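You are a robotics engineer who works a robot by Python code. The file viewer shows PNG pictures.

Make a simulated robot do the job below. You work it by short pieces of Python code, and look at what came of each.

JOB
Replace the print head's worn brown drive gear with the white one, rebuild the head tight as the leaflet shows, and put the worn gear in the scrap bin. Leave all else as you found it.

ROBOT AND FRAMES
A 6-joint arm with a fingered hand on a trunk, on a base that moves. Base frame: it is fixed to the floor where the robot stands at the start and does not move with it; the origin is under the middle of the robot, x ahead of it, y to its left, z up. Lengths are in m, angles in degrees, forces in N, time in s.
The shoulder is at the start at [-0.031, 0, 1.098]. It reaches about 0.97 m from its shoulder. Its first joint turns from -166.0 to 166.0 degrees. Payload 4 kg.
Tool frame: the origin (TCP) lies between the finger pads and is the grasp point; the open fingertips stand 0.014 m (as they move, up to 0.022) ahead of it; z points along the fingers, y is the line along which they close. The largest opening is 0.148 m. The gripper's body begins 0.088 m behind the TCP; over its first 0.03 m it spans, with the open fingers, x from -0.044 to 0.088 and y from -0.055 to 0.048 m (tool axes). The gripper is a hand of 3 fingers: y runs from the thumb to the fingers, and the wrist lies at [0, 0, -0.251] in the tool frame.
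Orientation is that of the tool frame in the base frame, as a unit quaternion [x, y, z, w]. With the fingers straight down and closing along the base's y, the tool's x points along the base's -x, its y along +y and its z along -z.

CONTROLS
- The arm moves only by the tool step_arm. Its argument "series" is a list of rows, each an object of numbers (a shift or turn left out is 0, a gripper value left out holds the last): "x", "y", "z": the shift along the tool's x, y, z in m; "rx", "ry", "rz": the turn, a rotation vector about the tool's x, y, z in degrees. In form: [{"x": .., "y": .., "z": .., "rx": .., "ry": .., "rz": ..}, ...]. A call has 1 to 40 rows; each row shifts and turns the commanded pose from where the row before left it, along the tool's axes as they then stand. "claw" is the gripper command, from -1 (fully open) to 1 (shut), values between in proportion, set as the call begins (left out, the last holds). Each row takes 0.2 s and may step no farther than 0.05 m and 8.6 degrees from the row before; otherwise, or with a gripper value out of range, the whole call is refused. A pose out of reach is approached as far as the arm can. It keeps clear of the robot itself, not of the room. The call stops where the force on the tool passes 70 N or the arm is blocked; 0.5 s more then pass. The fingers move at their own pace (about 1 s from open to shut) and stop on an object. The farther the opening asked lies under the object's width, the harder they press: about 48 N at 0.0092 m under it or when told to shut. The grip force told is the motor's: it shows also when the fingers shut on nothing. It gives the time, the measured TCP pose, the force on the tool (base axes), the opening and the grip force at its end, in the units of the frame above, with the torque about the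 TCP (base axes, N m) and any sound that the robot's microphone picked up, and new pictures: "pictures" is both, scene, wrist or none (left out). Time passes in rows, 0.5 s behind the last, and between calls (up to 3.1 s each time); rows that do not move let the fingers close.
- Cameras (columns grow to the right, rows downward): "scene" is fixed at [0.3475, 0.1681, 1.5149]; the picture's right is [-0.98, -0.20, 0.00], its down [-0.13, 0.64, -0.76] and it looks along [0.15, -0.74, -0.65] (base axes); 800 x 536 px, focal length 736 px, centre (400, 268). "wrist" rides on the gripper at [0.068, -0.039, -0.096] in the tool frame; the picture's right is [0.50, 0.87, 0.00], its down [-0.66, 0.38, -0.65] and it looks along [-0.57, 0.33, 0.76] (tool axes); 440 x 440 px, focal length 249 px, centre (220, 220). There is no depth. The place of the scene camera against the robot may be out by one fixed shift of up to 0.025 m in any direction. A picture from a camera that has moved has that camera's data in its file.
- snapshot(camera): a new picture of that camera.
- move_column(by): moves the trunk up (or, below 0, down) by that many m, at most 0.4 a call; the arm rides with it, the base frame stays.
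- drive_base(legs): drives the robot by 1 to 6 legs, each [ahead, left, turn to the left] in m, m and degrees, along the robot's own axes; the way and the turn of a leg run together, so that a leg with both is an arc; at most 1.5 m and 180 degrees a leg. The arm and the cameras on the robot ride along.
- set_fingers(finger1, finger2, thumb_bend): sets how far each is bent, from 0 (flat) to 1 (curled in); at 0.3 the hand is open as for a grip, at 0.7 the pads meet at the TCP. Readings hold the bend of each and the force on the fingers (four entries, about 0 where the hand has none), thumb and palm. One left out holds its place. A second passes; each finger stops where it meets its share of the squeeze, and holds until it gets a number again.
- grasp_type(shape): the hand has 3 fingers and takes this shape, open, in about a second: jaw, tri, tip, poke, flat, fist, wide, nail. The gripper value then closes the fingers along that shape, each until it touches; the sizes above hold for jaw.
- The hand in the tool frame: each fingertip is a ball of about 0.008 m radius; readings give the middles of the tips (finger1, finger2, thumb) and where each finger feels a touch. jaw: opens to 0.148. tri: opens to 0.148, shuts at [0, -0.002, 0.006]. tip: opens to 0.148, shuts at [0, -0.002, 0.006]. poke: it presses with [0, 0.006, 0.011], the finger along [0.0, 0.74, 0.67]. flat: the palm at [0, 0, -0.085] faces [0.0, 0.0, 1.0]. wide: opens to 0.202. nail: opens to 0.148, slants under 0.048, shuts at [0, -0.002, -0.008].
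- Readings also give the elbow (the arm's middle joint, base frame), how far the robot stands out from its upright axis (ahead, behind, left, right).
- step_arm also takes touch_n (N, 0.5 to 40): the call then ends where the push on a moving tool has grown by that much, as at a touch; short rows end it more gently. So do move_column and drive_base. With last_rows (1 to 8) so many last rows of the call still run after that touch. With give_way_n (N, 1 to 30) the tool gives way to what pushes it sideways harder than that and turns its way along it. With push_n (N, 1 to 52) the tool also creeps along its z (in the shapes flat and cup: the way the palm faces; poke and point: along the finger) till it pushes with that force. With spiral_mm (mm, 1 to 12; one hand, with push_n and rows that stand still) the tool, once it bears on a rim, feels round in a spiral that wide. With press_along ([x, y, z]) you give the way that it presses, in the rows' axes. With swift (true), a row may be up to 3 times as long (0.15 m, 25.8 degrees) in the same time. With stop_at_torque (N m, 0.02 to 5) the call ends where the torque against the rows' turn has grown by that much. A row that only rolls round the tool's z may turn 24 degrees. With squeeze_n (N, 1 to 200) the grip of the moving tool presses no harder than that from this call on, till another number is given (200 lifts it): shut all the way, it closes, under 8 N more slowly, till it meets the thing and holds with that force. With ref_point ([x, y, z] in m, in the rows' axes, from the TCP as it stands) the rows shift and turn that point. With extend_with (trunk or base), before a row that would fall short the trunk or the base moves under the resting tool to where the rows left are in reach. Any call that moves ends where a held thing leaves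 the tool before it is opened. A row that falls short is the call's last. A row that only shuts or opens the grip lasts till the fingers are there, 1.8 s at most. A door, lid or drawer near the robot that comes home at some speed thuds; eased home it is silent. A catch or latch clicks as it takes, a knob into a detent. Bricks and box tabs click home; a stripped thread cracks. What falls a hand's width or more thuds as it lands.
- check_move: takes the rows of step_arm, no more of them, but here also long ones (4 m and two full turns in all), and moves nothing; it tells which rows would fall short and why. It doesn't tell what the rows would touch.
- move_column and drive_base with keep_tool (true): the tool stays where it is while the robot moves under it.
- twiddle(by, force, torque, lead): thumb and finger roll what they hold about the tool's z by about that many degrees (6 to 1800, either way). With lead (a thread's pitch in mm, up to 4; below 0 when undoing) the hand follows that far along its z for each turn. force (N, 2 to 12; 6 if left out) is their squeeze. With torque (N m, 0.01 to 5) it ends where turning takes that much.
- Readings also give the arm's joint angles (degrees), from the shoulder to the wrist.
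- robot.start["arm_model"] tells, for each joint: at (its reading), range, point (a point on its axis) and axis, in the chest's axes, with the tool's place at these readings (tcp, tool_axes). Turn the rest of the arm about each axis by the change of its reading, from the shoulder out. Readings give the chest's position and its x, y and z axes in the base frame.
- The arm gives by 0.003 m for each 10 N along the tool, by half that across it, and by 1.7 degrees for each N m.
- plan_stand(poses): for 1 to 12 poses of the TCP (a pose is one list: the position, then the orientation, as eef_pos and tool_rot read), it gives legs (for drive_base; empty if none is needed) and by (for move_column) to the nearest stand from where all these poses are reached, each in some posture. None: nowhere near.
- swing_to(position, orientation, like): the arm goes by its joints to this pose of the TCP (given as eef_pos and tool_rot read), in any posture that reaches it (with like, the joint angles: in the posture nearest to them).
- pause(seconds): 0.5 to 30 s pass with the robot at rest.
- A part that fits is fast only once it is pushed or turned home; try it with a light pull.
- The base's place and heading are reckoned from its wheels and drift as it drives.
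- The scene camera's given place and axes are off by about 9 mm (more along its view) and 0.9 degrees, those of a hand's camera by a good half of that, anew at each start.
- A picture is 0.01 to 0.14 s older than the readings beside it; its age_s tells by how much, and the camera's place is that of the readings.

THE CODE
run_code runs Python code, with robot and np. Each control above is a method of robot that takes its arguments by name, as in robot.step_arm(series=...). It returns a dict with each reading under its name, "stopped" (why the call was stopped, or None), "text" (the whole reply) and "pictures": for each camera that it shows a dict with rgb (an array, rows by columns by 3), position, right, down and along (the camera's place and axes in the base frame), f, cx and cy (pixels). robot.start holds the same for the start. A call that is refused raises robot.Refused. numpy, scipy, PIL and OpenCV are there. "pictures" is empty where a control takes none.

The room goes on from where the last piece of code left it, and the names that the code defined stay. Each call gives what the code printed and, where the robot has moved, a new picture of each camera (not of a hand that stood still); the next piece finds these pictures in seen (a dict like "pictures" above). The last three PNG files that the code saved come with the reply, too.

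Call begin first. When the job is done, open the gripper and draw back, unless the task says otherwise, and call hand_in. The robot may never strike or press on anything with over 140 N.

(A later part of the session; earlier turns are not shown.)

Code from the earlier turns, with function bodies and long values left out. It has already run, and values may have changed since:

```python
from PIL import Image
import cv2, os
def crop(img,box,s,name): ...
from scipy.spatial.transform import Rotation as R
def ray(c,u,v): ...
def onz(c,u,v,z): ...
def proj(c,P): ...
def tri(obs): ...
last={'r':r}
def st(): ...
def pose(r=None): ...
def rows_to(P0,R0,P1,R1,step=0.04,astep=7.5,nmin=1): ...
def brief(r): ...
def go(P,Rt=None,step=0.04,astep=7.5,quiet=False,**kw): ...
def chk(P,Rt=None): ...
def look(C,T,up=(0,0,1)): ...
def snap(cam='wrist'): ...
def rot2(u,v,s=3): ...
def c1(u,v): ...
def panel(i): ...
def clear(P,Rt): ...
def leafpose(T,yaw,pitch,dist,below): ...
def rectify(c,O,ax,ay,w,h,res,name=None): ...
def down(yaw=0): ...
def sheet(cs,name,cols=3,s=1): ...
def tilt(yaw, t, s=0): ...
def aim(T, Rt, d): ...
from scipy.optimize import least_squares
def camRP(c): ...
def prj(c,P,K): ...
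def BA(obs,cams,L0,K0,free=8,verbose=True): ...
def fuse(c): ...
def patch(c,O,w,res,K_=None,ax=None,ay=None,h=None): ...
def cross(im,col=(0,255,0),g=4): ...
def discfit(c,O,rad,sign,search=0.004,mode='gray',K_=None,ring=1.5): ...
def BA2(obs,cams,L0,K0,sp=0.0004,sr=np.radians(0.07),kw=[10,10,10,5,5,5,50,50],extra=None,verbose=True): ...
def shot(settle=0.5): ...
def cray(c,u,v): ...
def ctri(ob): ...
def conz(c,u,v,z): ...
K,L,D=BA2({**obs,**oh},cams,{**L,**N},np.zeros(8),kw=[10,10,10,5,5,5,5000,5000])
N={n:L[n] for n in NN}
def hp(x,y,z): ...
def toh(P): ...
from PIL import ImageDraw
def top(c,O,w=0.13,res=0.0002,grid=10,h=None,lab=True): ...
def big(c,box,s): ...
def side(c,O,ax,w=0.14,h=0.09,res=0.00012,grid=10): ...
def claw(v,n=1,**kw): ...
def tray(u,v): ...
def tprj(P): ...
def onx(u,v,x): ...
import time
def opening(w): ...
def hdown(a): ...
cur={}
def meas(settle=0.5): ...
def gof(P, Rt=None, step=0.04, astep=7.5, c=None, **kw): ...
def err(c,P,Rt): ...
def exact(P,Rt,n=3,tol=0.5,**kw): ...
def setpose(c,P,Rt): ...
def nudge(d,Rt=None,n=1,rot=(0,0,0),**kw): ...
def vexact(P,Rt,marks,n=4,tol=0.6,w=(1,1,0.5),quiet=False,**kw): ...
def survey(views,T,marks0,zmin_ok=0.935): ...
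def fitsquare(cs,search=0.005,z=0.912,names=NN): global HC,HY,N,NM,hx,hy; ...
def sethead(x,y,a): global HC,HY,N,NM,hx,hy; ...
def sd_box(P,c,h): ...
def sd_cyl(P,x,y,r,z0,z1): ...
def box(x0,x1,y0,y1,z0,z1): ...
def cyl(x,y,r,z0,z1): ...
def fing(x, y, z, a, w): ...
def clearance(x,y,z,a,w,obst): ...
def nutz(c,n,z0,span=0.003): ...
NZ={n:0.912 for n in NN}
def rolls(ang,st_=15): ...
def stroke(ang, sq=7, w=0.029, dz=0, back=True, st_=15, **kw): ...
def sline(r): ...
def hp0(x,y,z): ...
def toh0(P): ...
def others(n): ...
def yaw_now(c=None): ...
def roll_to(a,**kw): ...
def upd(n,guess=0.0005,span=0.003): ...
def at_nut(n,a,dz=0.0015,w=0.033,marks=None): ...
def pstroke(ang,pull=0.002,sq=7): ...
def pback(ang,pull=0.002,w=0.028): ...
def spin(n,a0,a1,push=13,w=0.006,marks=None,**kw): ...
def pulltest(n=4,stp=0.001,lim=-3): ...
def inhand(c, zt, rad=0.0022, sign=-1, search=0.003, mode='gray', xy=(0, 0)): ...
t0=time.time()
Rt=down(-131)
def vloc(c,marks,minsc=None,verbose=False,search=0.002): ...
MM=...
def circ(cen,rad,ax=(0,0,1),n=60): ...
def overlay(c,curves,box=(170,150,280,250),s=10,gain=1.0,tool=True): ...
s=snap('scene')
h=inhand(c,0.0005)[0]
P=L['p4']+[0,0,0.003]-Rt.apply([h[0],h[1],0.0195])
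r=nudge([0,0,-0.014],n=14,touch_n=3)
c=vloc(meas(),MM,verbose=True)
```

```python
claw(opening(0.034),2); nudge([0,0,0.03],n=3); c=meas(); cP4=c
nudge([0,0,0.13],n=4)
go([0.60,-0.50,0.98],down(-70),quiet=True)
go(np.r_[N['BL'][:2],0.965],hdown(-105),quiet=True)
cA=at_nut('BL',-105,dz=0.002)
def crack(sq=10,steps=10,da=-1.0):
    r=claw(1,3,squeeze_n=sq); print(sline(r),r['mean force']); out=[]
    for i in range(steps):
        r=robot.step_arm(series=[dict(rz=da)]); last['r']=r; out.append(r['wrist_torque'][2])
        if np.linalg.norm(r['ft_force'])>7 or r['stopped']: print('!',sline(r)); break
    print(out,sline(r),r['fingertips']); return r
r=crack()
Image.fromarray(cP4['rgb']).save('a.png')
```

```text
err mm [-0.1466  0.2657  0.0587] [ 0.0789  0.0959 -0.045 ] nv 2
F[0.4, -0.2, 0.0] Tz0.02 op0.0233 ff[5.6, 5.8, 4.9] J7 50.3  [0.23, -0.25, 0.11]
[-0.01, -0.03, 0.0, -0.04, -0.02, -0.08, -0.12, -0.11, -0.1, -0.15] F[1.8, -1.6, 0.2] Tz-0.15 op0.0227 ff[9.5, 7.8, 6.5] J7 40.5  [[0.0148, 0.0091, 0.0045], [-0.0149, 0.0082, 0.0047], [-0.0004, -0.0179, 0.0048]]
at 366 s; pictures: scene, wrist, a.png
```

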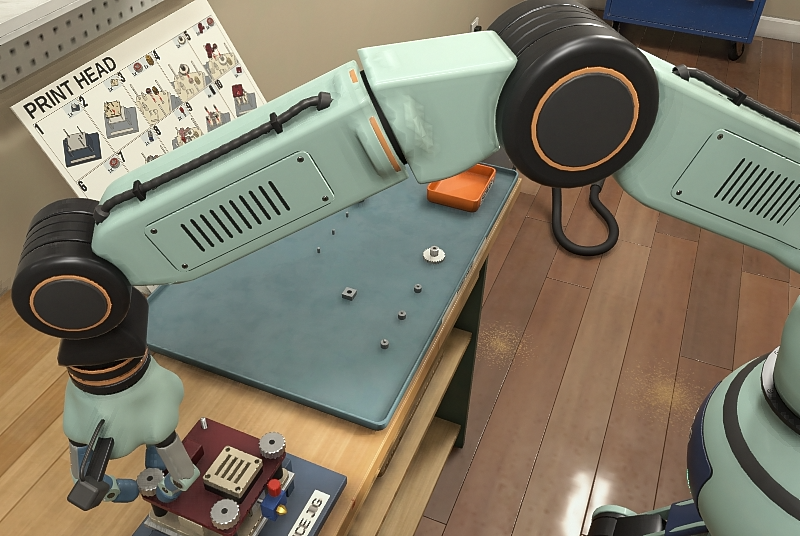

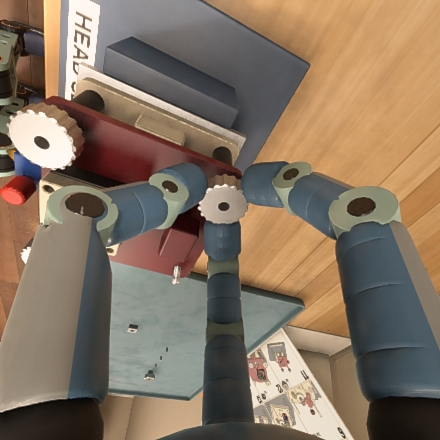

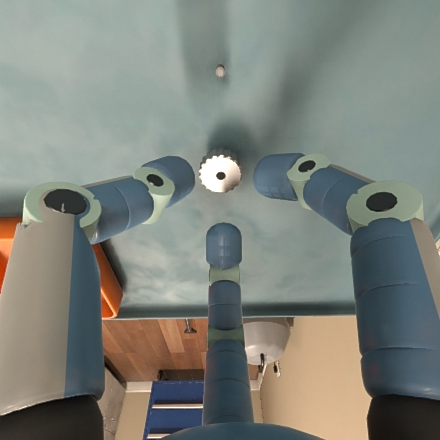

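```python
out=[]
for i in range(17):
    r=robot.step_arm(series=[dict(rz=-(2 if i<8 else 3.7))]); last['r']=r; out.append((round(yaw_now()+105),r['wrist_torque'][2]))
    if np.linalg.norm(r['ft_force'])>7 or r['stopped']: print('!',sline(r)); break
print(out,sline(r),r['fingertips'])
claw(opening(0.03),2); print(yaw_now()); upd('BL',0)
```

```text
[(12, -0.15), (14, -0.14), (16, -0.09), (18, -0.11), (20, -0.1), (22, -0.15), (24, -0.1), (26, -0.14), (30, -0.1), (33, -0.06), (37, -0.04), (41, -0.02), (45, -0.05), (48, -0.09), (52, -0.09), (55, -0.12), (59, -0.12)] F[-0.5, 0.1, 0.2] Tz-0.12 op0.0241 ff[7.9, 10.5, 7.0] J7 -8.5  [[0.0158, 0.0064, 0.0044], [-0.0152, 0.0071, 0.0046], [-0.001, -0.0174, 0.0034]]
-45.678374294499136
nut BL (np.float64(0.9116571680117335), np.float64(0.04225912205741206), np.float32(61.13866)) nv 3
at 378 s; pictures: scene, wrist
```

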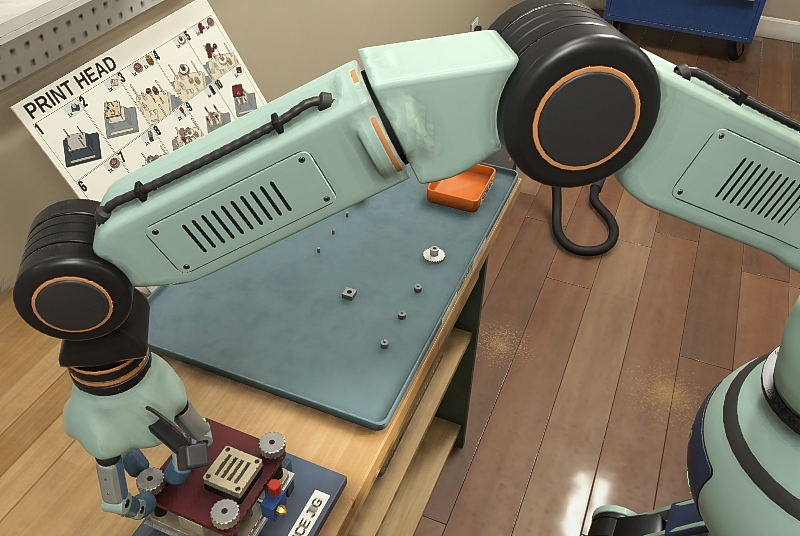

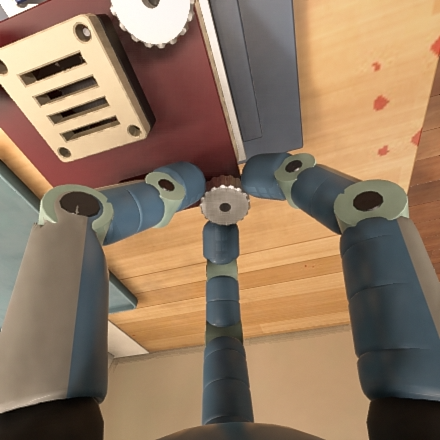

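```python
print(st()['opening'],st()['finger forces'])
def knurl(c,cen,m=None,r0=0.0112,r1=0.0128):
    th=np.radians(np.arange(0,360,1.0)); rs=np.linspace(r0,r1,5)
    Pp=np.array(cen)+np.stack([np.outer(rs,np.cos(th)),np.outer(rs,np.sin(th)),np.zeros((5,360))],-1)
    uv=prj(c,Pp.reshape(-1,3),K).reshape(5,360,2)-0.5
    g=cv2.remap(c['rgb'].astype(np.float32).mean(-1),uv[...,0].astype(np.float32),uv[...,1].astype(np.float32),cv2.INTER_CUBIC).mean(0)
    az=np.arctan2(*(c['position']-cen)[[1,0]]); w=np.clip(np.cos(th-az),0,1)**1
    g=g-np.convolve(np.r_[g[-9:],g,g[:9]],np.ones(19)/19,'valid')
    if m is None: return [(k,round(abs((g*w*np.exp(-1j*k*th)).sum())/w.sum(),1)) for k in range(16,26)]
    z=(g*w*np.exp(-1j*m*th)).sum()/w.sum(); return (-np.degrees(np.angle(z))/m)%(360/m),abs(z)
def nutc(c,n):
    o=discfit(c,np.r_[N[n][:2],NZ[n]],0.0022,-1,search=0.003); return o[1]
c=cur['c']; print(knurl(c,nutc(c,'BL')))
roll_to(-105,claw=opening(0.03))
c=vexact(np.r_[N['BL'][:2],0.914],hdown(-105),others('BL'))
r=claw(1,3,squeeze_n=10)
for i in range(9):
    if i: r=robot.step_arm(series=[dict(rz=-5)]); last['r']=r
    c=meas(); print(round(yaw_now()+105,1),r['wrist_torque'][2],st()['wrist_torque'][2],np.round(knurl(c,nutc(c,'BL'),20),1),st()['finger forces'])
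```

```text
0.027 [0.1, 0.0, 0.0, 0.1, 0.2, 0.0]
[(16, np.float64(6.2)), (17, np.float64(14.5)), (18, np.float64(20.7)), (19, np.float64(20.3)), (20, np.float64(14.1)), (21, np.float64(7.3)), (22, np.float64(5.2)), (23, np.float64(5.3)), (24, np.float64(4.1)), (25, np.float64(1.5))]
err mm [-0.3095 -0.083  -0.1336] [-0.15   -0.1013  0.1113] nv 2
0.0 0.01 0.01 [ 9.  13.1] [6.5, 5.6, 0.1, 0.1, 7.0, 0.0]
4.8 -0.04 -0.01 [ 9.3 12.6] [7.6, 6.6, 0.0, 0.0, 7.3, 0.1]
9.6 -0.11 -0.09 [10.4 12.4] [9.0, 7.1, 0.0, 0.1, 8.2, 0.0]
14.7 -0.14 -0.11 [10.6 12.6] [7.6, 9.3, 0.0, 0.1, 7.5, 0.0]
19.8 -0.1 -0.15 [11.5 14.7] [9.0, 10.3, 0.0, 0.0, 6.7, 0.0]
24.7 -0.16 -0.19 [11.8 14.4] [9.4, 10.7, 0.0, 0.0, 7.5, 0.0]
29.7 -0.15 -0.17 [15.5 13.4] [9.2, 11.7, 0.0, 0.1, 7.3, 0.1]
34.9 -0.14 -0.17 [ 2.6 13.2] [9.3, 11.6, 0.0, 0.0, 7.1, 0.1]
40.0 -0.18 -0.17 [ 8.  13.8] [9.5, 11.2, 0.1, 0.0, 7.0, 0.0]
at 390 s; pictures: scene, wrist
```

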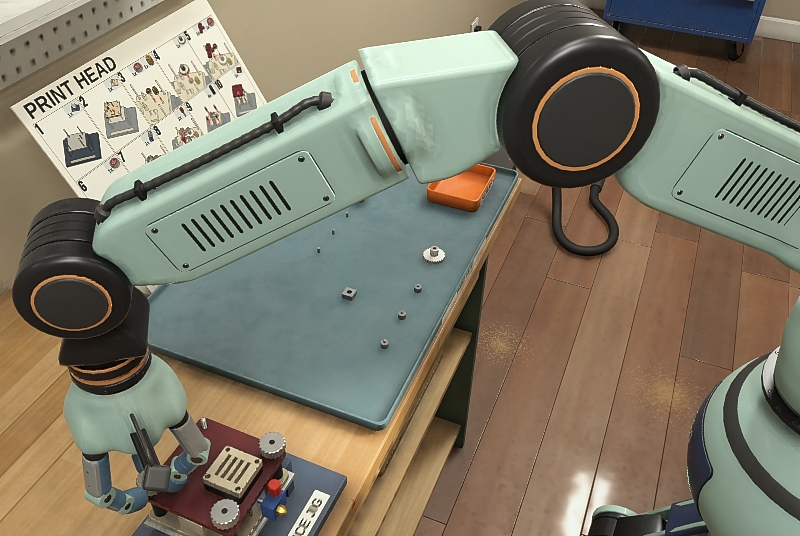

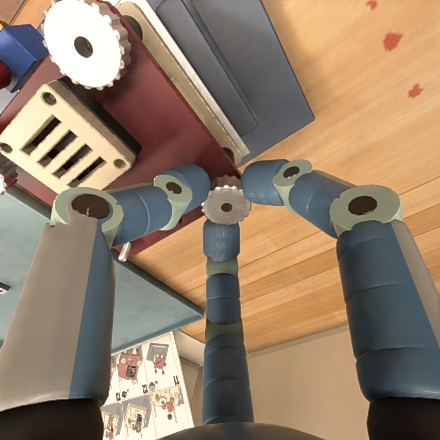

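```python
def track(n,steps,da,a0,lim=8):
    ph0=None;tot=0
    for i in range(steps+1):
        tz=[]
        if i: r=robot.step_arm(series=[dict(rz=da)]); last['r']=r; tz.append(r['wrist_torque'][2])
        c=meas(); tz.append(st()['wrist_torque'][2]); ph,am=knurl(c,nutc(c,n),18)
        if ph0 is not None: tot+=((ph-ph0+da/2+10)%20-10)-da/2
        ph0=ph; f=st()['finger forces']
        print('wrist %.1f nut %.1f (ph %.1f amp %.0f) Tz'%(yaw_now()-a0,tot,ph,am),tz,[f[0],f[1],f[4]],st()['mean force'])
        if np.linalg.norm(st()['mean force'])>lim: print('side force'); break
    return tot
track('BL',4,-5,-105)
claw(opening(0.031),2); roll_to(-105)
c=vexact(np.r_[N['BL'][:2],0.914],hdown(-105),others('BL'))
r=claw(1,3,squeeze_n=15)
track('BL',10,-6,-105)
```

```text
wrist 40.0 nut 0.0 (ph 14.1 amp 16) Tz [-0.14] [9.5, 11.1, 6.9] [-3.11, -0.41, -0.26]
wrist 44.5 nut 6.0 (ph 0.1 amp 16) Tz [-0.15, -0.19] [8.7, 11.5, 6.9] [-3.27, -1.6, -0.03]
wrist 49.6 nut 12.0 (ph 6.0 amp 16) Tz [-0.15, -0.15] [9.8, 10.8, 6.9] [-3.47, -1.13, 0.24]
wrist 54.9 nut 17.0 (ph 11.0 amp 15) Tz [-0.1, -0.13] [9.7, 11.7, 6.1] [-3.0, -2.41, 0.14]
wrist 59.7 nut 22.1 (ph 16.1 amp 18) Tz [-0.15, -0.16] [9.2, 11.0, 6.0] [-2.56, -1.88, 0.15]
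err mm [-0.2908 -0.1265 -0.2411] [ 0.2246 -0.0485  0.0475] nv 2
wrist 0.0 nut 0.0 (ph 14.8 amp 14) Tz [0.04] [12.1, 12.1, 14.0] [-1.48, -1.27, 0.03]
wrist 5.6 nut 0.6 (ph 15.4 amp 14) Tz [0.0, 0.0] [12.7, 11.6, 15.2] [-2.69, 0.77, -0.24]
wrist 11.8 nut 4.6 (ph 19.4 amp 13) Tz [-0.14, -0.08] [14.0, 11.1, 13.8] [-1.2, -1.46, -2.15]
wrist 17.5 nut 11.9 (ph 6.7 amp 14) Tz [-0.11, -0.08] [14.6, 10.1, 14.2] [-0.42, -1.06, -2.37]
wrist 23.5 nut 18.4 (ph 13.2 amp 13) Tz [-0.12, -0.1] [14.5, 9.8, 14.3] [-1.02, -1.21, -2.51]
wrist 29.7 nut 26.1 (ph 0.9 amp 14) Tz [-0.07, -0.11] [14.2, 10.2, 15.3] [-0.24, -2.79, -2.69]
wrist 35.5 nut 30.4 (ph 5.2 amp 13) Tz [-0.08, -0.06] [14.4, 9.8, 15.3] [-0.24, -0.48, -0.78]
wrist 41.6 nut 35.9 (ph 10.7 amp 15) Tz [-0.1, -0.1] [14.5, 9.9, 15.2] [-0.75, 0.36, -0.63]
wrist 47.8 nut 42.9 (ph 17.7 amp 16) Tz [-0.1, -0.08] [14.9, 9.4, 13.7] [1.62, 0.38, -0.58]
wrist 53.6 nut 49.9 (ph 4.7 amp 16) Tz [-0.09, -0.06] [15.1, 8.9, 14.5] [0.12, 0.83, 0.11]
wrist 59.9 nut 55.5 (ph 10.3 amp 17) Tz [-0.09, -0.08] [15.4, 9.4, 14.0] [2.24, 0.73, -0.34]
at 413 s; pictures: scene, wrist
```

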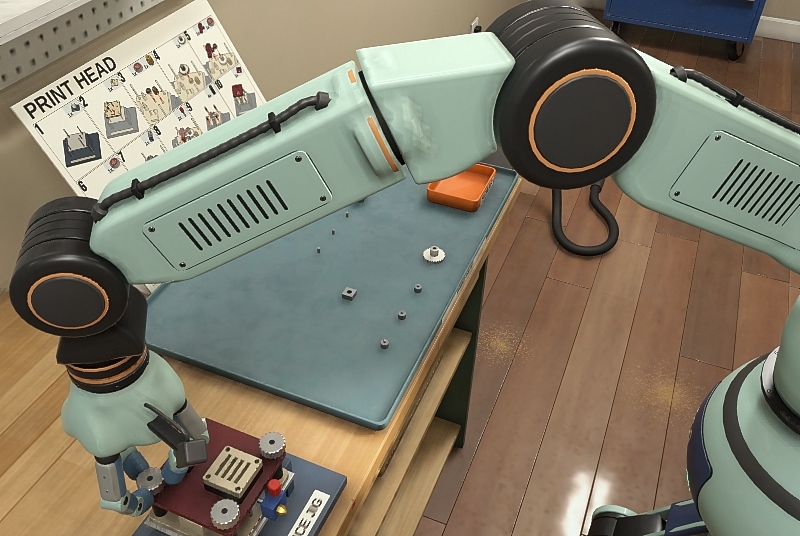

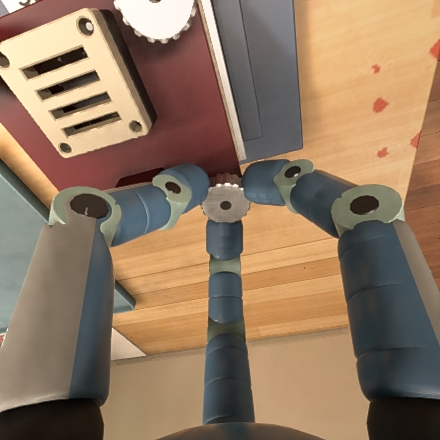

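```python
t0=time.time()
claw(opening(0.031),2); roll_to(-105)
for i in range(2):
    r,r2=stroke(-60,sq=14,w=0.031); print(sline(r))
upd('BL',0); nudge([0,0,0.02],n=2)
def arange_(n):
    j=st()['joint angles']; ref=-86.9-j[0]   # yaw at which the last joint reads 0
    return ref-160,ref+160
print(arange_('BL'))
def spin_off(n,kmax=7,ztarget=0.9152):
    for k in range(kmax):
        z0=NZ[n]; a0,a1=arange_(n); spin(n,a0,a1); o=upd(n)
        if NZ[n]>0.9147 and NZ[n]-z0<0.0003: break
        if NZ[n]>ztarget: break
spin_off('BL',4); print(time.time()-t0)
```

```text
F[-0.2, 1.5, 0.3] Tz-0.05 op0.0221 ff[12.0, 11.5, 11.2] J7 -9.7 
F[3.9, 0.9, -0.5] Tz-0.03 op0.0204 ff[10.9, 7.7, 9.0] J7 -10.0 
nut BL (np.float64(0.9123020384247839), np.float64(0.22830058146527754), np.float32(114.01503)) nv 2
(-214.60000000000002, 105.39999999999999)
spin BL [0.4 0.1 0. ] [0.6375, -0.1714, 0.9285] F[-0.8, 0.8, 13.6] Tz-0.02 op0.0049 ff[9.0, 5.4, 0.4] J7 -159.8  [[0.0072, 0.0043, 0.0149], [-0.0081, 0.0048, 0.0146], [-0.0031, -0.0124, 0.0148]]
nut BL (np.float64(0.9129938835852409), np.float64(0.01718190443833773), np.float32(140.88045)) nv 4
spin BL [-0.3 -0.3  0.3] [0.64, -0.173, 0.9257] F[5.0, -0.5, 14.2] Tz-0.01 op0.0091 ff[0.0, 0.0, 19.2] J7 -160.1  [None, None, [-0.0007, -0.0097, 0.0109]]
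nut BL (np.float64(0.9136480961512181), np.float64(0.11163336839077581), np.float32(140.24297)) nv 4
spin BL [-0.   0.3 -0.1] [0.6391, -0.1709, 0.927] F[0.5, -1.4, 13.2] Tz-0.05 op0.0098 ff[0.1, 0.0, 12.6] J7 -159.9  [None, None, [-0.0017, -0.006, 0.0086]]
nut BL (np.float64(0.9143389632525492), np.float64(0.019315864281912044), np.float32(143.96326)) nv 4
spin BL [0.5 0.1 0.9] [0.6373, -0.1726, 0.9303] F[-0.8, -1.2, 14.6] Tz-0.07 op0.0063 ff[4.9, 3.1, 6.4] J7 -160.0  [[0.0084, 0.0049, 0.0153], [-0.0077, 0.0043, 0.0139], [0.0005, -0.0112, 0.0151]]
nut BL (np.float64(0.9150382900924505), np.float64(0.144816445637306), np.float32(139.8134)) nv 4
268.6375741958618
at 469 s; pictures: scene, wrist
```

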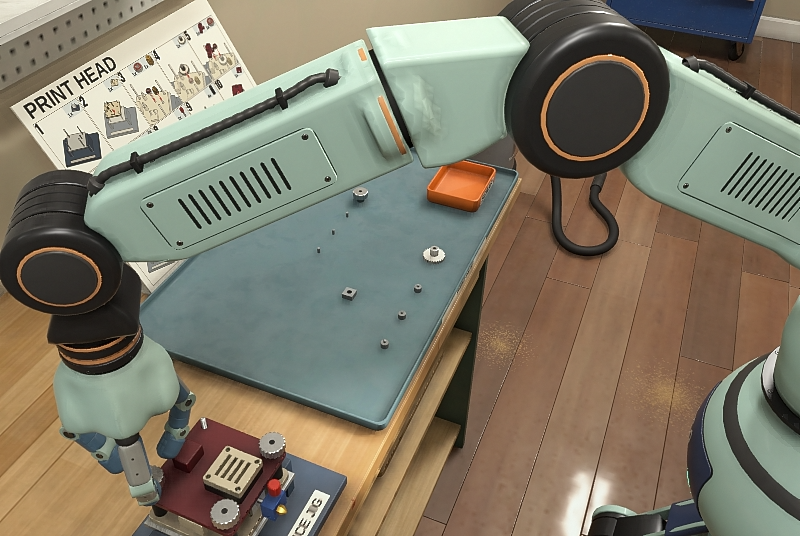

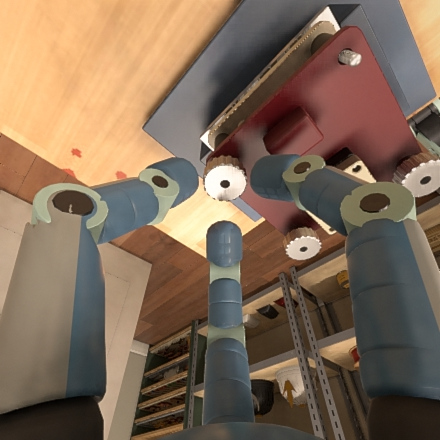

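```python
t0=time.time()
_spin=spin
def spin(n,a0,a1,push=12,w=0.003,**kw): return _spin(n,a0,a1,push=push,w=w,**kw)
spin('BL',-150,105); upd('BL')
cA=at_nut('BL',-75)
r=claw(1,3,squeeze_n=7); print(sline(r),r['mean force'])
k=pulltest(n=5); print(k,time.time()-t0)
```

```text
spin BL [0.8 0.2 0.1] [0.6386, -0.1723, 0.9296] F[-0.8, -0.7, 11.8] Tz-0.04 op0.0035 ff[5.2, 2.6, 4.4] J7 -159.4  [[0.0056, 0.0046, 0.0156], [-0.0042, 0.0059, 0.015], [0.0002, -0.01, 0.0149]]
nut BL (np.float64(0.9154767674285627), np.float64(0.1605616994071315), np.float32(136.49426)) nv 4
err mm [ 0.0809 -0.4815 -0.1118] [-0.2024 -0.1708  0.2398] nv 3
F[-2.8, -0.3, 0.8] Tz-0.01 op0.0204 ff[3.8, 4.1, 5.9] J7 20.2  [-0.6, -0.42, 0.18]
[0.6378, -0.1731, 0.9176] F[-2.7, 0.0, 1.1] Tz-0.02 op0.0185 ff[5.9, 5.4, 7.9] J7 20.1  [-2.5, -0.46, 0.13]
[0.6383, -0.1725, 0.9195] F[-3.0, 0.6, -0.6] Tz-0.02 op0.0186 ff[6.2, 5.2, 8.4] J7 20.1  [-3.19, 0.59, -0.29]
[0.6383, -0.1723, 0.9208] F[-0.8, 0.8, -0.9] Tz-0.02 op0.0186 ff[6.4, 6.0, 7.0] J7 20.1  [-0.95, 0.01, -0.72]
[0.6387, -0.1717, 0.9208] F[-1.2, -0.1, -0.8] Tz0.01 op0.0186 ff[6.0, 5.6, 7.8] J7 20.1  [-2.32, -0.39, -0.61]
[0.6384, -0.1719, 0.9231] F[-2.3, -0.1, -1.1] Tz0.00 op0.0186 ff[5.7, 5.7, 7.9] J7 20.1  [-1.23, -0.78, -1.51]
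0 78.76600861549377
at 494 s; pictures: scene, wrist
```

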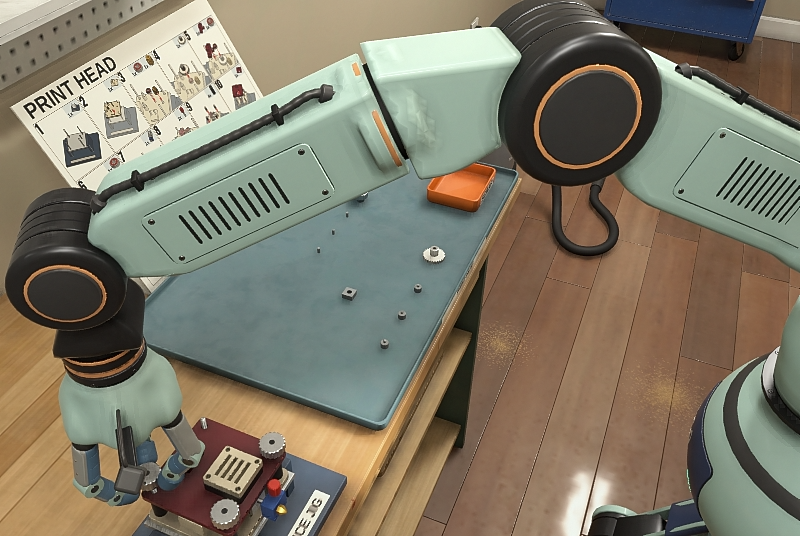

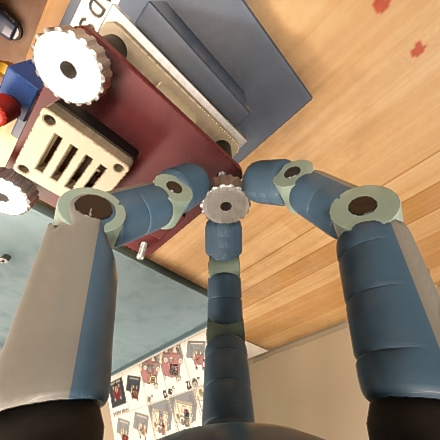

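```python
def lift_nut(n):
    r=nudge([0,0,0.016],n=8,touch_n=5); print(r['eef_pos'],sline(r))
    if r['stopped']: return False
    r=nudge([0,0,0.04],n=4); print(r['eef_pos'],sline(r),r.get('touch'))
    NZ[n]=None; return r['opening']>0.015
def to_peg(pn,zt):
    Rt=down(-131)
    go([0.60,-0.50,0.96],down(-100),quiet=True)
    go(L[pn]+[0,0,0.06],Rt,quiet=True)
    c=vloc(meas(),MM); h=inhand(c,zt); print(h)
    P=L[pn]+[0,0,0.004]-Rt.apply([h[0][0],h[0][1],zt+0.019])
    c=vexact(P,Rt,MM,tol=0.7,n=2,step=0.01,touch_n=3)
    for i in range(3):
        h=inhand(c,zt)[0]; P=L[pn]+[0,0,0.003]-Rt.apply([h[0],h[1],zt+0.019]); e=err(c,P,Rt)[0]; print(h,e)
        if np.linalg.norm(e[:2])<0.55: break
        gof(P,Rt,c=c,touch_n=3); c=vloc(meas(),MM)
    return c
ok=lift_nut('BL')
if ok:
    c=to_peg('p3',0.0012); h=inhand(c,0.0012)[0]
    Image.fromarray(overlay(c,[circ(h,0.012),circ(h,0.0027),circ(h+[0,0,0.01],0.012)],s=7)).save('a.png')
```

```text
[0.6396, -0.1712, 0.9387] F[-0.3, -0.1, -0.2] Tz-0.02 op0.0196 ff[7.1, 6.3, 6.7] J7 20.1 
[0.6382, -0.1717, 0.9773] F[-0.1, -0.8, 0.3] Tz0.02 op0.0196 ff[7.1, 6.4, 6.7] J7 20.0  [[0.0101, 0.0073, 0.0051], [-0.0097, 0.0071, 0.0044], [-0.0005, -0.0111, 0.0056]]
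(array([0.0002, 0.0018, 0.0012]), np.float32(135.98912))
err mm [0.1314 1.025  0.8952] [ 0.209  -0.2943 -0.3948] nv 1
[0.0003 0.0019 0.0012] [0.2546 1.069  1.8952]
[0.0004 0.0015 0.0012] [-0.645  -0.546  -1.1155]
[0.0004 0.0015 0.0012] [ 0.0787  0.7086 -0.0975]
at 513 s; pictures: scene, wrist, a.png
```

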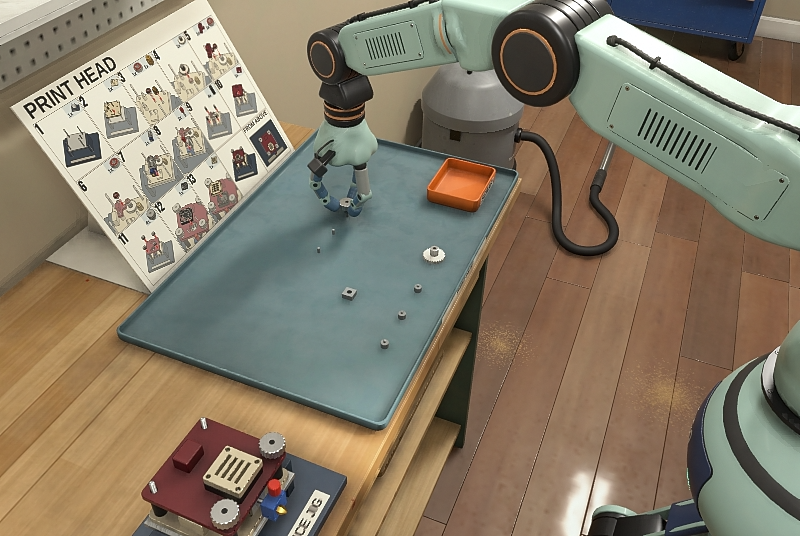

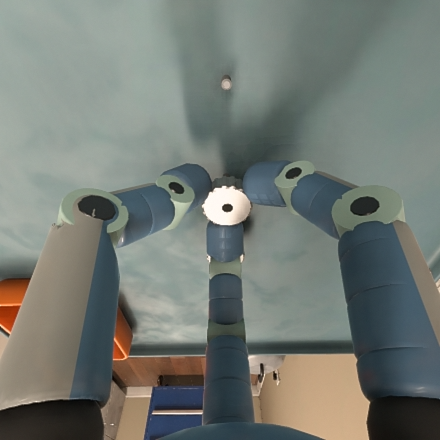

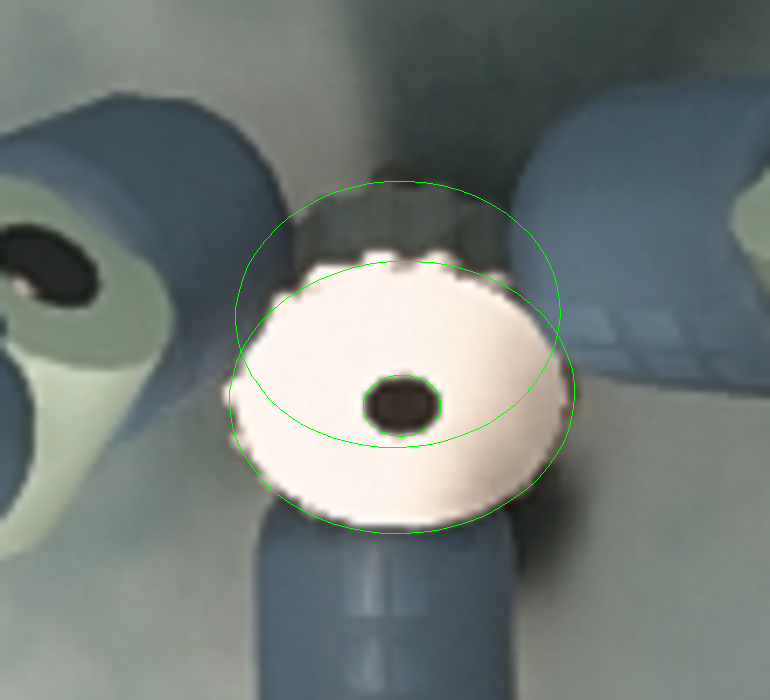

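```python
def drop_on_peg(zt):
    r=nudge([0,0,-0.016],n=16,touch_n=3); print(r['eef_pos'],sline(r))
    c=vloc(meas(),MM); print(c['P'],inhand(c,zt))
    if c['P'][2]-zt<0.8045:
        claw(opening(0.034),2); nudge([0,0,0.03],n=3); c=meas(); return True
    return False
ok=drop_on_peg(0.0012); print(ok)
Image.fromarray(cur['c']['rgb']).save('a.png')
def to_head(n,a):
    nudge([0,0,0.96-pose()[0][2]],n=4)
    go([0.58,-0.45,0.98],hdown((a+yaw_now())/2),quiet=True)
    go(np.r_[N[n][:2],0.965],hdown(a),quiet=True)
if ok:
    to_head('FR',-29)
    cA=at_nut('FR',-29,dz=0.002,w=0.030)
    print(st()['mean force'],st()['finger forces'])
```

```text
[0.6184, -0.7665, 0.8037] F[0.5, 0.0, 0.8] Tz0.00 op0.0189 ff[7.7, 7.5, 5.2] J7 9.0 stopped in row 15: the force on the tool changed by as much as was asked; the commanded pose now lies on the row's line, as far along as the tool got
[ 0.6163 -0.7663  0.8041] (array([0.0001, 0.0017, 0.0012]), np.float32(116.22979))
True
err mm [-0.3211  0.018   0.3285] [0.1176 0.1101 0.0174] nv 3
[0.21, -0.19, 0.36] [0.0, 0.0, 0.0, 0.1, 0.0, 0.0]
at 532 s; pictures: scene, wrist, a.png
```

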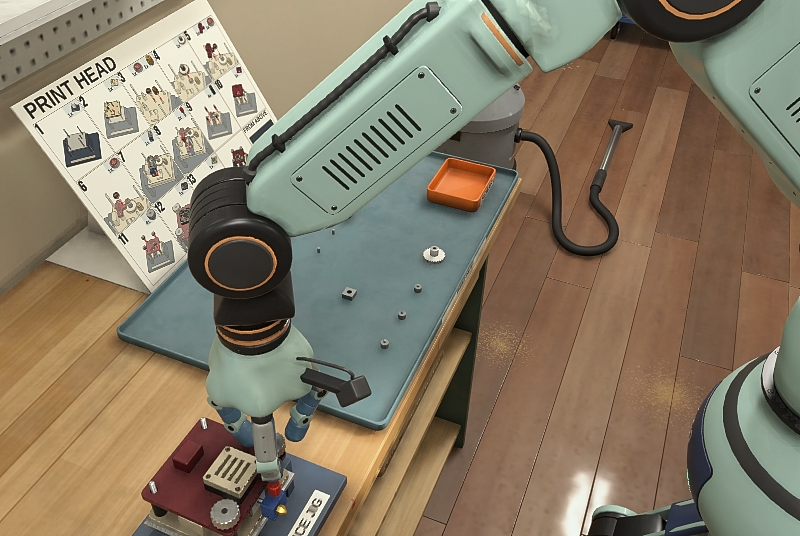

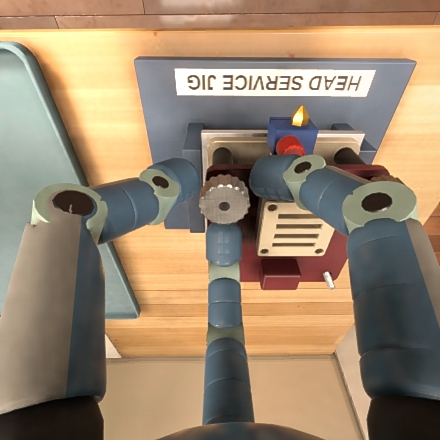

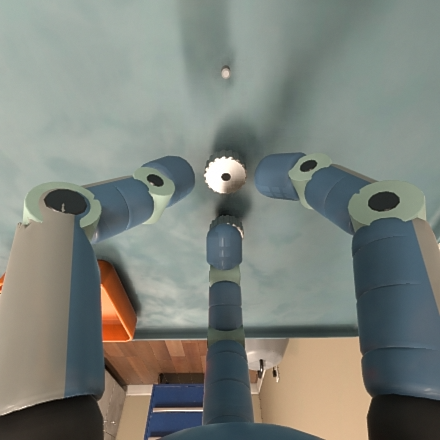

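```python
r=claw(1,3,squeeze_n=16); print(sline(r),r['fingertips'])
track('FR',5,-5.2,-29)
print(st()['fingertips'])
```

```text
F[1.8, -0.9, 0.2] Tz0.00 op0.0217 ff[13.1, 13.5, 13.8] J7 -26.7  [[0.0149, 0.0088, 0.0045], [-0.0137, 0.0091, 0.005], [0.0002, -0.017, 0.005]]
wrist 0.1 nut 0.0 (ph 0.4 amp 15) Tz [0.02] [9.8, 10.1, 9.5] [1.67, -0.77, 0.15]
wrist 4.9 nut 0.2 (ph 0.6 amp 13) Tz [-0.09, -0.07] [14.1, 14.4, 13.1] [2.44, 0.86, 0.07]
wrist 10.2 nut -0.3 (ph 0.0 amp 8) Tz [-0.1, -0.11] [12.0, 16.0, 10.9] [2.01, 0.1, -0.19]
wrist 15.4 nut 4.0 (ph 4.4 amp 7) Tz [-0.11, -0.14] [13.1, 17.0, 10.9] [1.7, -2.58, -0.85]
wrist 20.6 nut 6.6 (ph 7.0 amp 12) Tz [-0.11, -0.15] [13.9, 18.0, 10.6] [0.23, -3.29, -1.68]
wrist 25.9 nut 10.7 (ph 11.1 amp 11) Tz [-0.15, -0.12] [14.3, 18.5, 10.1] [0.49, -3.15, -0.63]
[[0.0151, 0.0079, 0.0049], [-0.0158, 0.0089, 0.0068], [0.0004, -0.0151, 0.0058]]
at 540 s; pictures: scene, wrist
```

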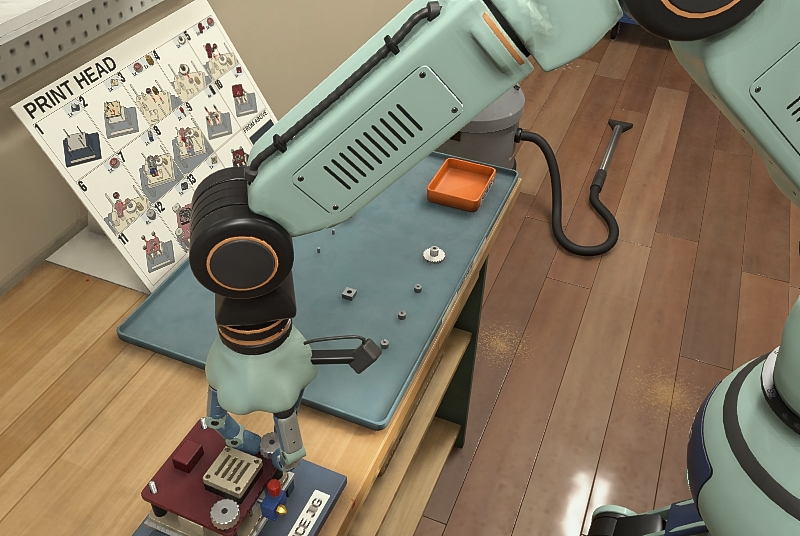

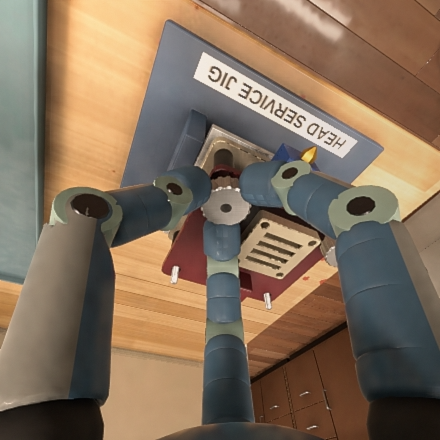

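```python
def sback(ang,w=0.029):
    s=-np.sign(ang); r=robot.step_arm(series=[dict(rz=float(s*2)),dict(rz=float(s*2)),dict(rz=float(s*1)),{}]+rolls(-ang-s*5,14),claw=opening(w)); last['r']=r; return r
def short_strokes(n,a0,ang,k,sq=16,stop=None,dz=0.002):
    for i in range(k):
        c=vloc(meas(),others(n)); P=np.r_[N[n][:2],NZ[n]+dz]; e,a=err(c,P,hdown(a0))
        if np.linalg.norm(e*[1,1,0.6])>0.9 or abs(a[2])>1: gof(P,hdown(a0),c=c); c=vloc(meas(),others(n)); e,a=err(c,P,hdown(a0))
        ph=knurl(c,nutc(c,n),18)[0]
        r=robot.step_arm(series=[{},{}]+rolls(ang,9),claw=1.0,squeeze_n=sq); last['r']=r
        r2=robot.pause(seconds=0.5); tz=(r['wrist_torque'][2]+r2['wrist_torque'][2])/2
        print(i,'e',np.round(e,1),'ph %.1f Tz %.3f'%(ph,tz),sline(r))
        sback(ang)
        if np.linalg.norm(r2['mean force'])>9 or r['stopped']: print('side force'); return False
        if stop and stop(tz): return True
t0=time.time()
sback(-26)
short_strokes('FR',-29,-27,10,stop=lambda t:t>-0.055); print(time.time()-t0)
```

```text
0 e [-0.3  0.6  0.8] ph 8.0 Tz -0.150 F[3.2, 0.9, -0.1] Tz-0.18 op0.0186 ff[15.3, 14.9, 14.5] J7 -53.1 
1 e [-0.4  0.1  0.5] ph 3.9 Tz -0.090 F[-2.5, -1.4, 0.4] Tz-0.10 op0.0197 ff[13.0, 14.0, 14.8] J7 -54.0 
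2 e [0.5 0.5 0.2] ph 3.2 Tz -0.075 F[0.6, -0.1, -0.1] Tz-0.09 op0.0211 ff[14.6, 11.5, 13.1] J7 -53.0 
3 e [-0.5  0.1 -0.4] ph 18.2 Tz -0.070 F[-2.9, -0.8, -0.4] Tz-0.08 op0.0218 ff[12.8, 12.2, 12.8] J7 -53.1 
4 e [ 0.3  0.3 -0. ] ph 1.0 Tz -0.035 F[-0.6, 2.8, 0.3] Tz0.00 op0.0232 ff[12.1, 9.4, 7.9] J7 -53.2 
132.8248372077942
at 566 s; pictures: scene, wrist
```

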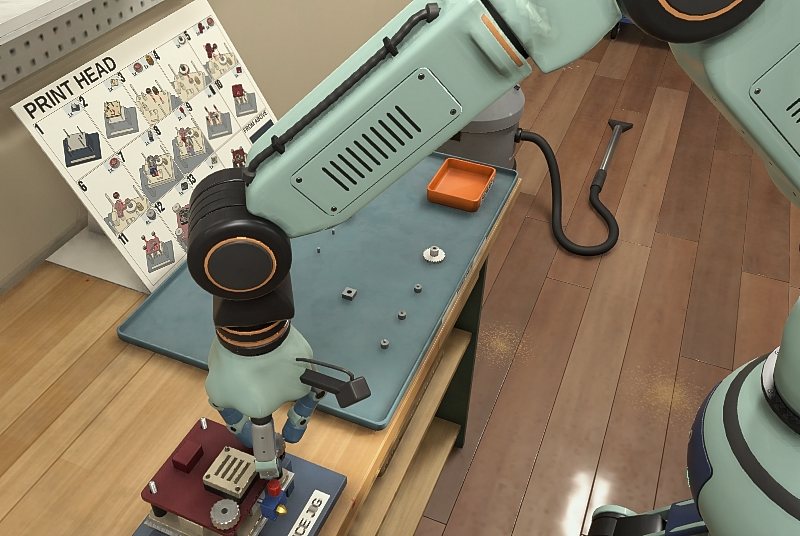

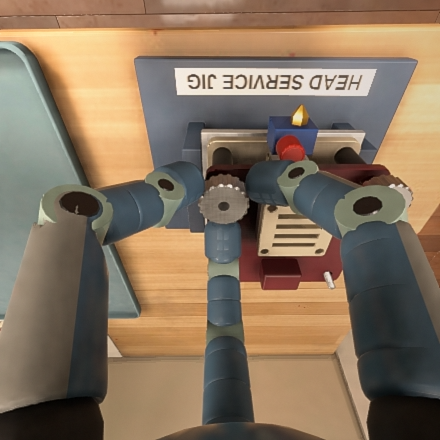

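```python
t0=time.time()
print(st()['opening'],st()['finger forces'])
short_strokes('FR',-29,-27,2,sq=13); print(st()['opening'],st()['finger forces'])
claw(opening(0.033),2); upd('FR',0); nudge([0,0,0.02],n=2)
spin_off('FR',5); print(time.time()-t0)
```

```text
0.0262 [0.6, 0.3, 0.0, 0.1, 0.3, 0.0]
0 e [-0.8  0.1  0.4] ph 16.2 Tz -0.035 F[-1.8, -0.3, 0.9] Tz-0.03 op0.0226 ff[11.3, 10.9, 10.3] J7 -53.2 
1 e [ 0.3  0.4 -0.1] ph 1.5 Tz -0.020 F[-3.8, -0.7, 0.3] Tz-0.03 op0.0199 ff[10.8, 10.6, 13.7] J7 -53.2 
0.0296 [0.1, 0.0, 0.0, 0.0, 0.0, 0.1]
nut FR (np.float64(0.9117532746780546), np.float64(0.22496335513094182), np.float32(50.257713)) nv 3
spin FR [ 0.8 -0.6  0.8] [0.5443, -0.2347, 0.9293] F[0.0, -1.5, 12.6] Tz0.01 op0.0016 ff[1.8, 5.7, 5.8] J7 -158.2  [[0.0053, 0.0059, 0.015], [-0.0072, 0.0031, 0.0157], [0.0002, -0.0107, 0.0142]]
nut FR (np.float64(0.9121715340535893), np.float64(0.40928040275323574), np.float32(108.28774)) nv 3
spin FR [ 0.1  0.6 -0.2] [0.5442, -0.235, 0.9299] F[1.3, -2.5, 11.2] Tz0.01 op0.0033 ff[5.5, 2.0, 3.6] J7 -157.8  [[0.0058, 0.0046, 0.0149], [-0.008, 0.0021, 0.0152], [-0.0019, -0.0099, 0.0151]]
nut FR (np.float64(0.9130578434838736), np.float64(0.3570269668280179), np.float32(127.638374)) nv 3
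spin FR [-1.   1.7 -1.3] [0.5432, -0.2338, 0.9293] F[-0.1, -2.9, 13.0] Tz-0.02 op0.0032 ff[6.1, 1.9, 5.4] J7 -158.4  [[0.0064, 0.0049, 0.0149], [-0.007, 0.0044, 0.0152], [-0.0005, -0.0104, 0.0152]]
nut FR (np.float64(0.9137164392164104), np.float64(0.3177517733542013), np.float32(121.25211)) nv 3
spin FR [-0.1  0.2 -0.1] [0.5436, -0.2338, 0.932] F[-0.4, -3.9, 10.5] Tz-0.02 op0.0018 ff[2.6, 2.3, 6.7] J7 -158.2  [[0.0081, 0.0045, 0.0159], [-0.0063, 0.0048, 0.0146], [-0.0003, -0.0113, 0.0156]]
nut FR (np.float64(0.9137630438734465), np.float64(0.5694578122475465), np.float32(127.55656)) nv 3
spin FR [ 0.  -0.2 -0.4] [0.5423, -0.2349, 0.9297] F[2.0, -0.3, 13.3] Tz-0.01 op0.0030 ff[2.6, 5.7, 5.6] J7 -159.3  [[0.0053, 0.005, 0.0141], [-0.0063, 0.0037, 0.0154], [0.0012, -0.0101, 0.0141]]
nut FR (np.float64(0.9146318028873809), np.float64(0.6067592614874345), np.float32(120.63958)) nv 3
291.88596510887146
at 640 s; pictures: scene, wrist
```

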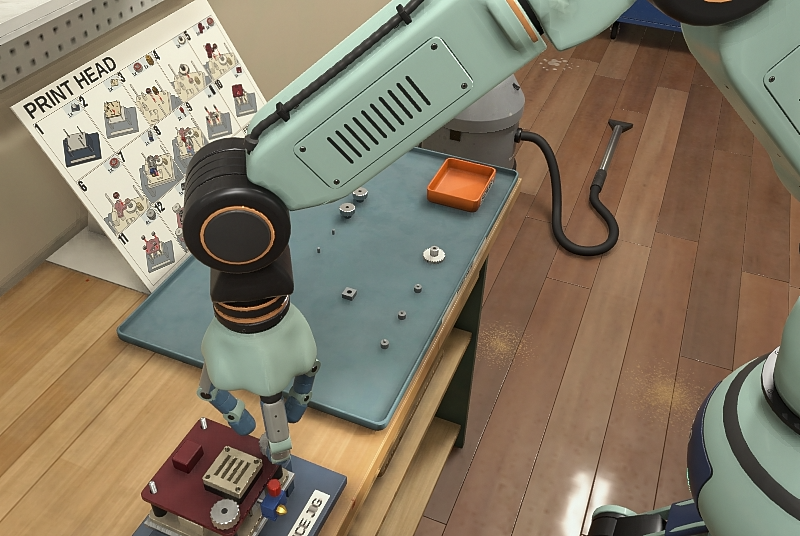

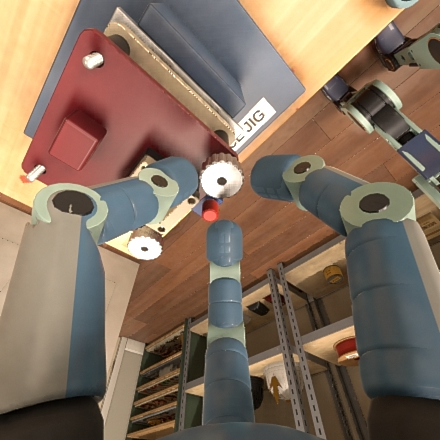

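```python
t0=time.time()
a0,a1=arange_('FR')
spin('FR',a0,a1); upd('FR')
spin('FR',-200,-17); upd('FR')
cA=at_nut('FR',-17,w=0.031)
r=claw(1,3,squeeze_n=7); print(sline(r),r['mean force'])
k=pulltest(n=5); print(k,time.time()-t0)
```

```text
spin FR [-0.4  0.6 -1.3] [0.5441, -0.234, 0.9301] F[0.8, -2.4, 9.6] Tz-0.02 op0.0028 ff[1.4, 4.8, 5.1] J7 -158.2  [[0.0067, 0.0051, 0.0144], [-0.0055, 0.0039, 0.0142], [-0.002, -0.0099, 0.0151]]
nut FR (np.float64(0.9150719961872584), np.float64(0.2688068960712303), np.float32(119.231316)) nv 3
spin FR [ 0.6  0.3 -0.6] [0.5426, -0.2341, 0.9308] F[0.2, 0.1, 11.8] Tz-0.02 op0.0024 ff[2.7, 3.1, 6.4] J7 -38.8  [[0.0087, 0.0016, 0.0155], [-0.0064, 0.004, 0.0139], [-0.0002, -0.0104, 0.0149]]
nut FR (np.float64(0.9146723600598089), np.float64(0.5749878168138424), np.float32(32.07973)) nv 2
err mm [0.204  0.3981 0.279 ] [-0.1916  0.2586 -0.0747] nv 4
F[-1.0, -0.6, 0.7] Tz0.00 op0.0199 ff[4.9, 3.6, 5.1] J7 -38.2  [-0.15, -0.22, 0.19]
[0.5443, -0.2342, 0.9166] F[-0.3, -0.3, 0.8] Tz0.01 op0.0200 ff[5.0, 3.8, 5.1] J7 -38.2  [-0.46, -0.28, 0.41]
[0.5441, -0.2337, 0.917] F[-0.1, -0.4, -0.6] Tz0.00 op0.0208 ff[5.1, 3.5, 5.1] J7 -38.2  [-0.21, -0.19, -0.2]
[0.5447, -0.2337, 0.9172] F[0.7, 0.0, -0.1] Tz-0.02 op0.0212 ff[5.2, 3.6, 5.0] J7 -38.2  [0.56, 0.04, -0.34]
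[0.5443, -0.2356, 0.9203] F[0.6, -0.5, -0.1] Tz-0.02 op0.0212 ff[5.2, 3.4, 4.9] J7 -38.4  [0.05, 0.53, -0.2]
[0.545, -0.2349, 0.9208] F[0.1, 0.0, -0.4] Tz0.01 op0.0213 ff[5.1, 3.6, 4.9] J7 -38.4  [0.02, 0.24, -0.2]
0 148.13474798202515
at 676 s; pictures: scene, wrist
```

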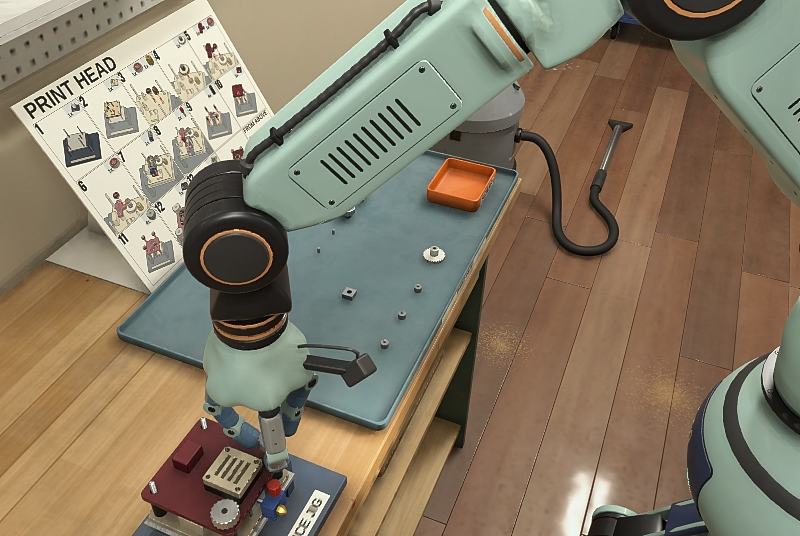

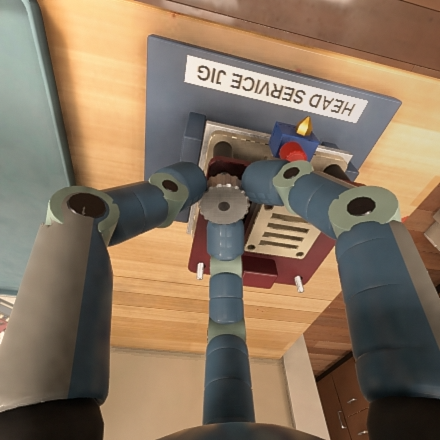

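```python
t0=time.time()
ok=lift_nut('FR')
if ok:
    c=to_peg('p2',0.001); ok=drop_on_peg(0.001); print(ok)
    Image.fromarray(cur['c']['rgb']).save('a.png')
if ok:
    to_head('FL',-54)
    cA=at_nut('FL',-54,dz=0.002,w=0.030)
    print(st()['mean force'],st()['finger forces'],nutz(cA,'FL',0.912))
print(time.time()-t0)
```

```text
[0.545, -0.234, 0.9356] F[0.3, -0.2, 0.2] Tz0.00 op0.0213 ff[5.1, 3.2, 4.8] J7 -38.4 
[0.5436, -0.2338, 0.9775] F[-0.5, -0.1, -0.1] Tz0.03 op0.0204 ff[5.0, 2.9, 5.0] J7 -38.7  [[0.012, 0.005, 0.0058], [-0.0091, 0.0069, 0.0066], [-0.0002, -0.0128, 0.0063]]
(array([ 0.0003, -0.0001,  0.001 ]), np.float32(138.25677))
err mm [0.0086 0.7181 0.6362] [0.4609 0.1534 0.2008] nv 1
[ 0.001  -0.0001  0.001 ] [0.5217 1.1743 1.6362]
[ 0.0005 -0.0003  0.001 ] [-0.0952 -0.7351 -0.3613]
[ 0.0005 -0.0002  0.001 ] [-0.0421  0.046   0.3081]
[0.6277, -0.7191, 0.8031] F[1.1, -0.7, 0.4] Tz-0.03 op0.0218 ff[6.5, 4.8, 5.5] J7 12.8 stopped in row 16: the force on the tool changed by as much as was asked; the commanded pose now lies on the row's line, as far along as the tool got
[ 0.6266 -0.7185  0.803 ] (array([-0.0003,  0.0001,  0.001 ]), np.float32(127.10279))
True
err mm [ 0.2585 -0.1733 -0.4403] [ 0.214  -0.0432 -0.1728] nv 3
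[0.13, 0.53, 0.17] [0.0, 0.3, 0.1, 0.1, 0.0, 0.0] (np.float64(0.9115829549289527), np.float64(0.2522121710022926), np.float32(46.035522))
105.01039171218872
at 712 s; pictures: scene, wrist, a.png
```

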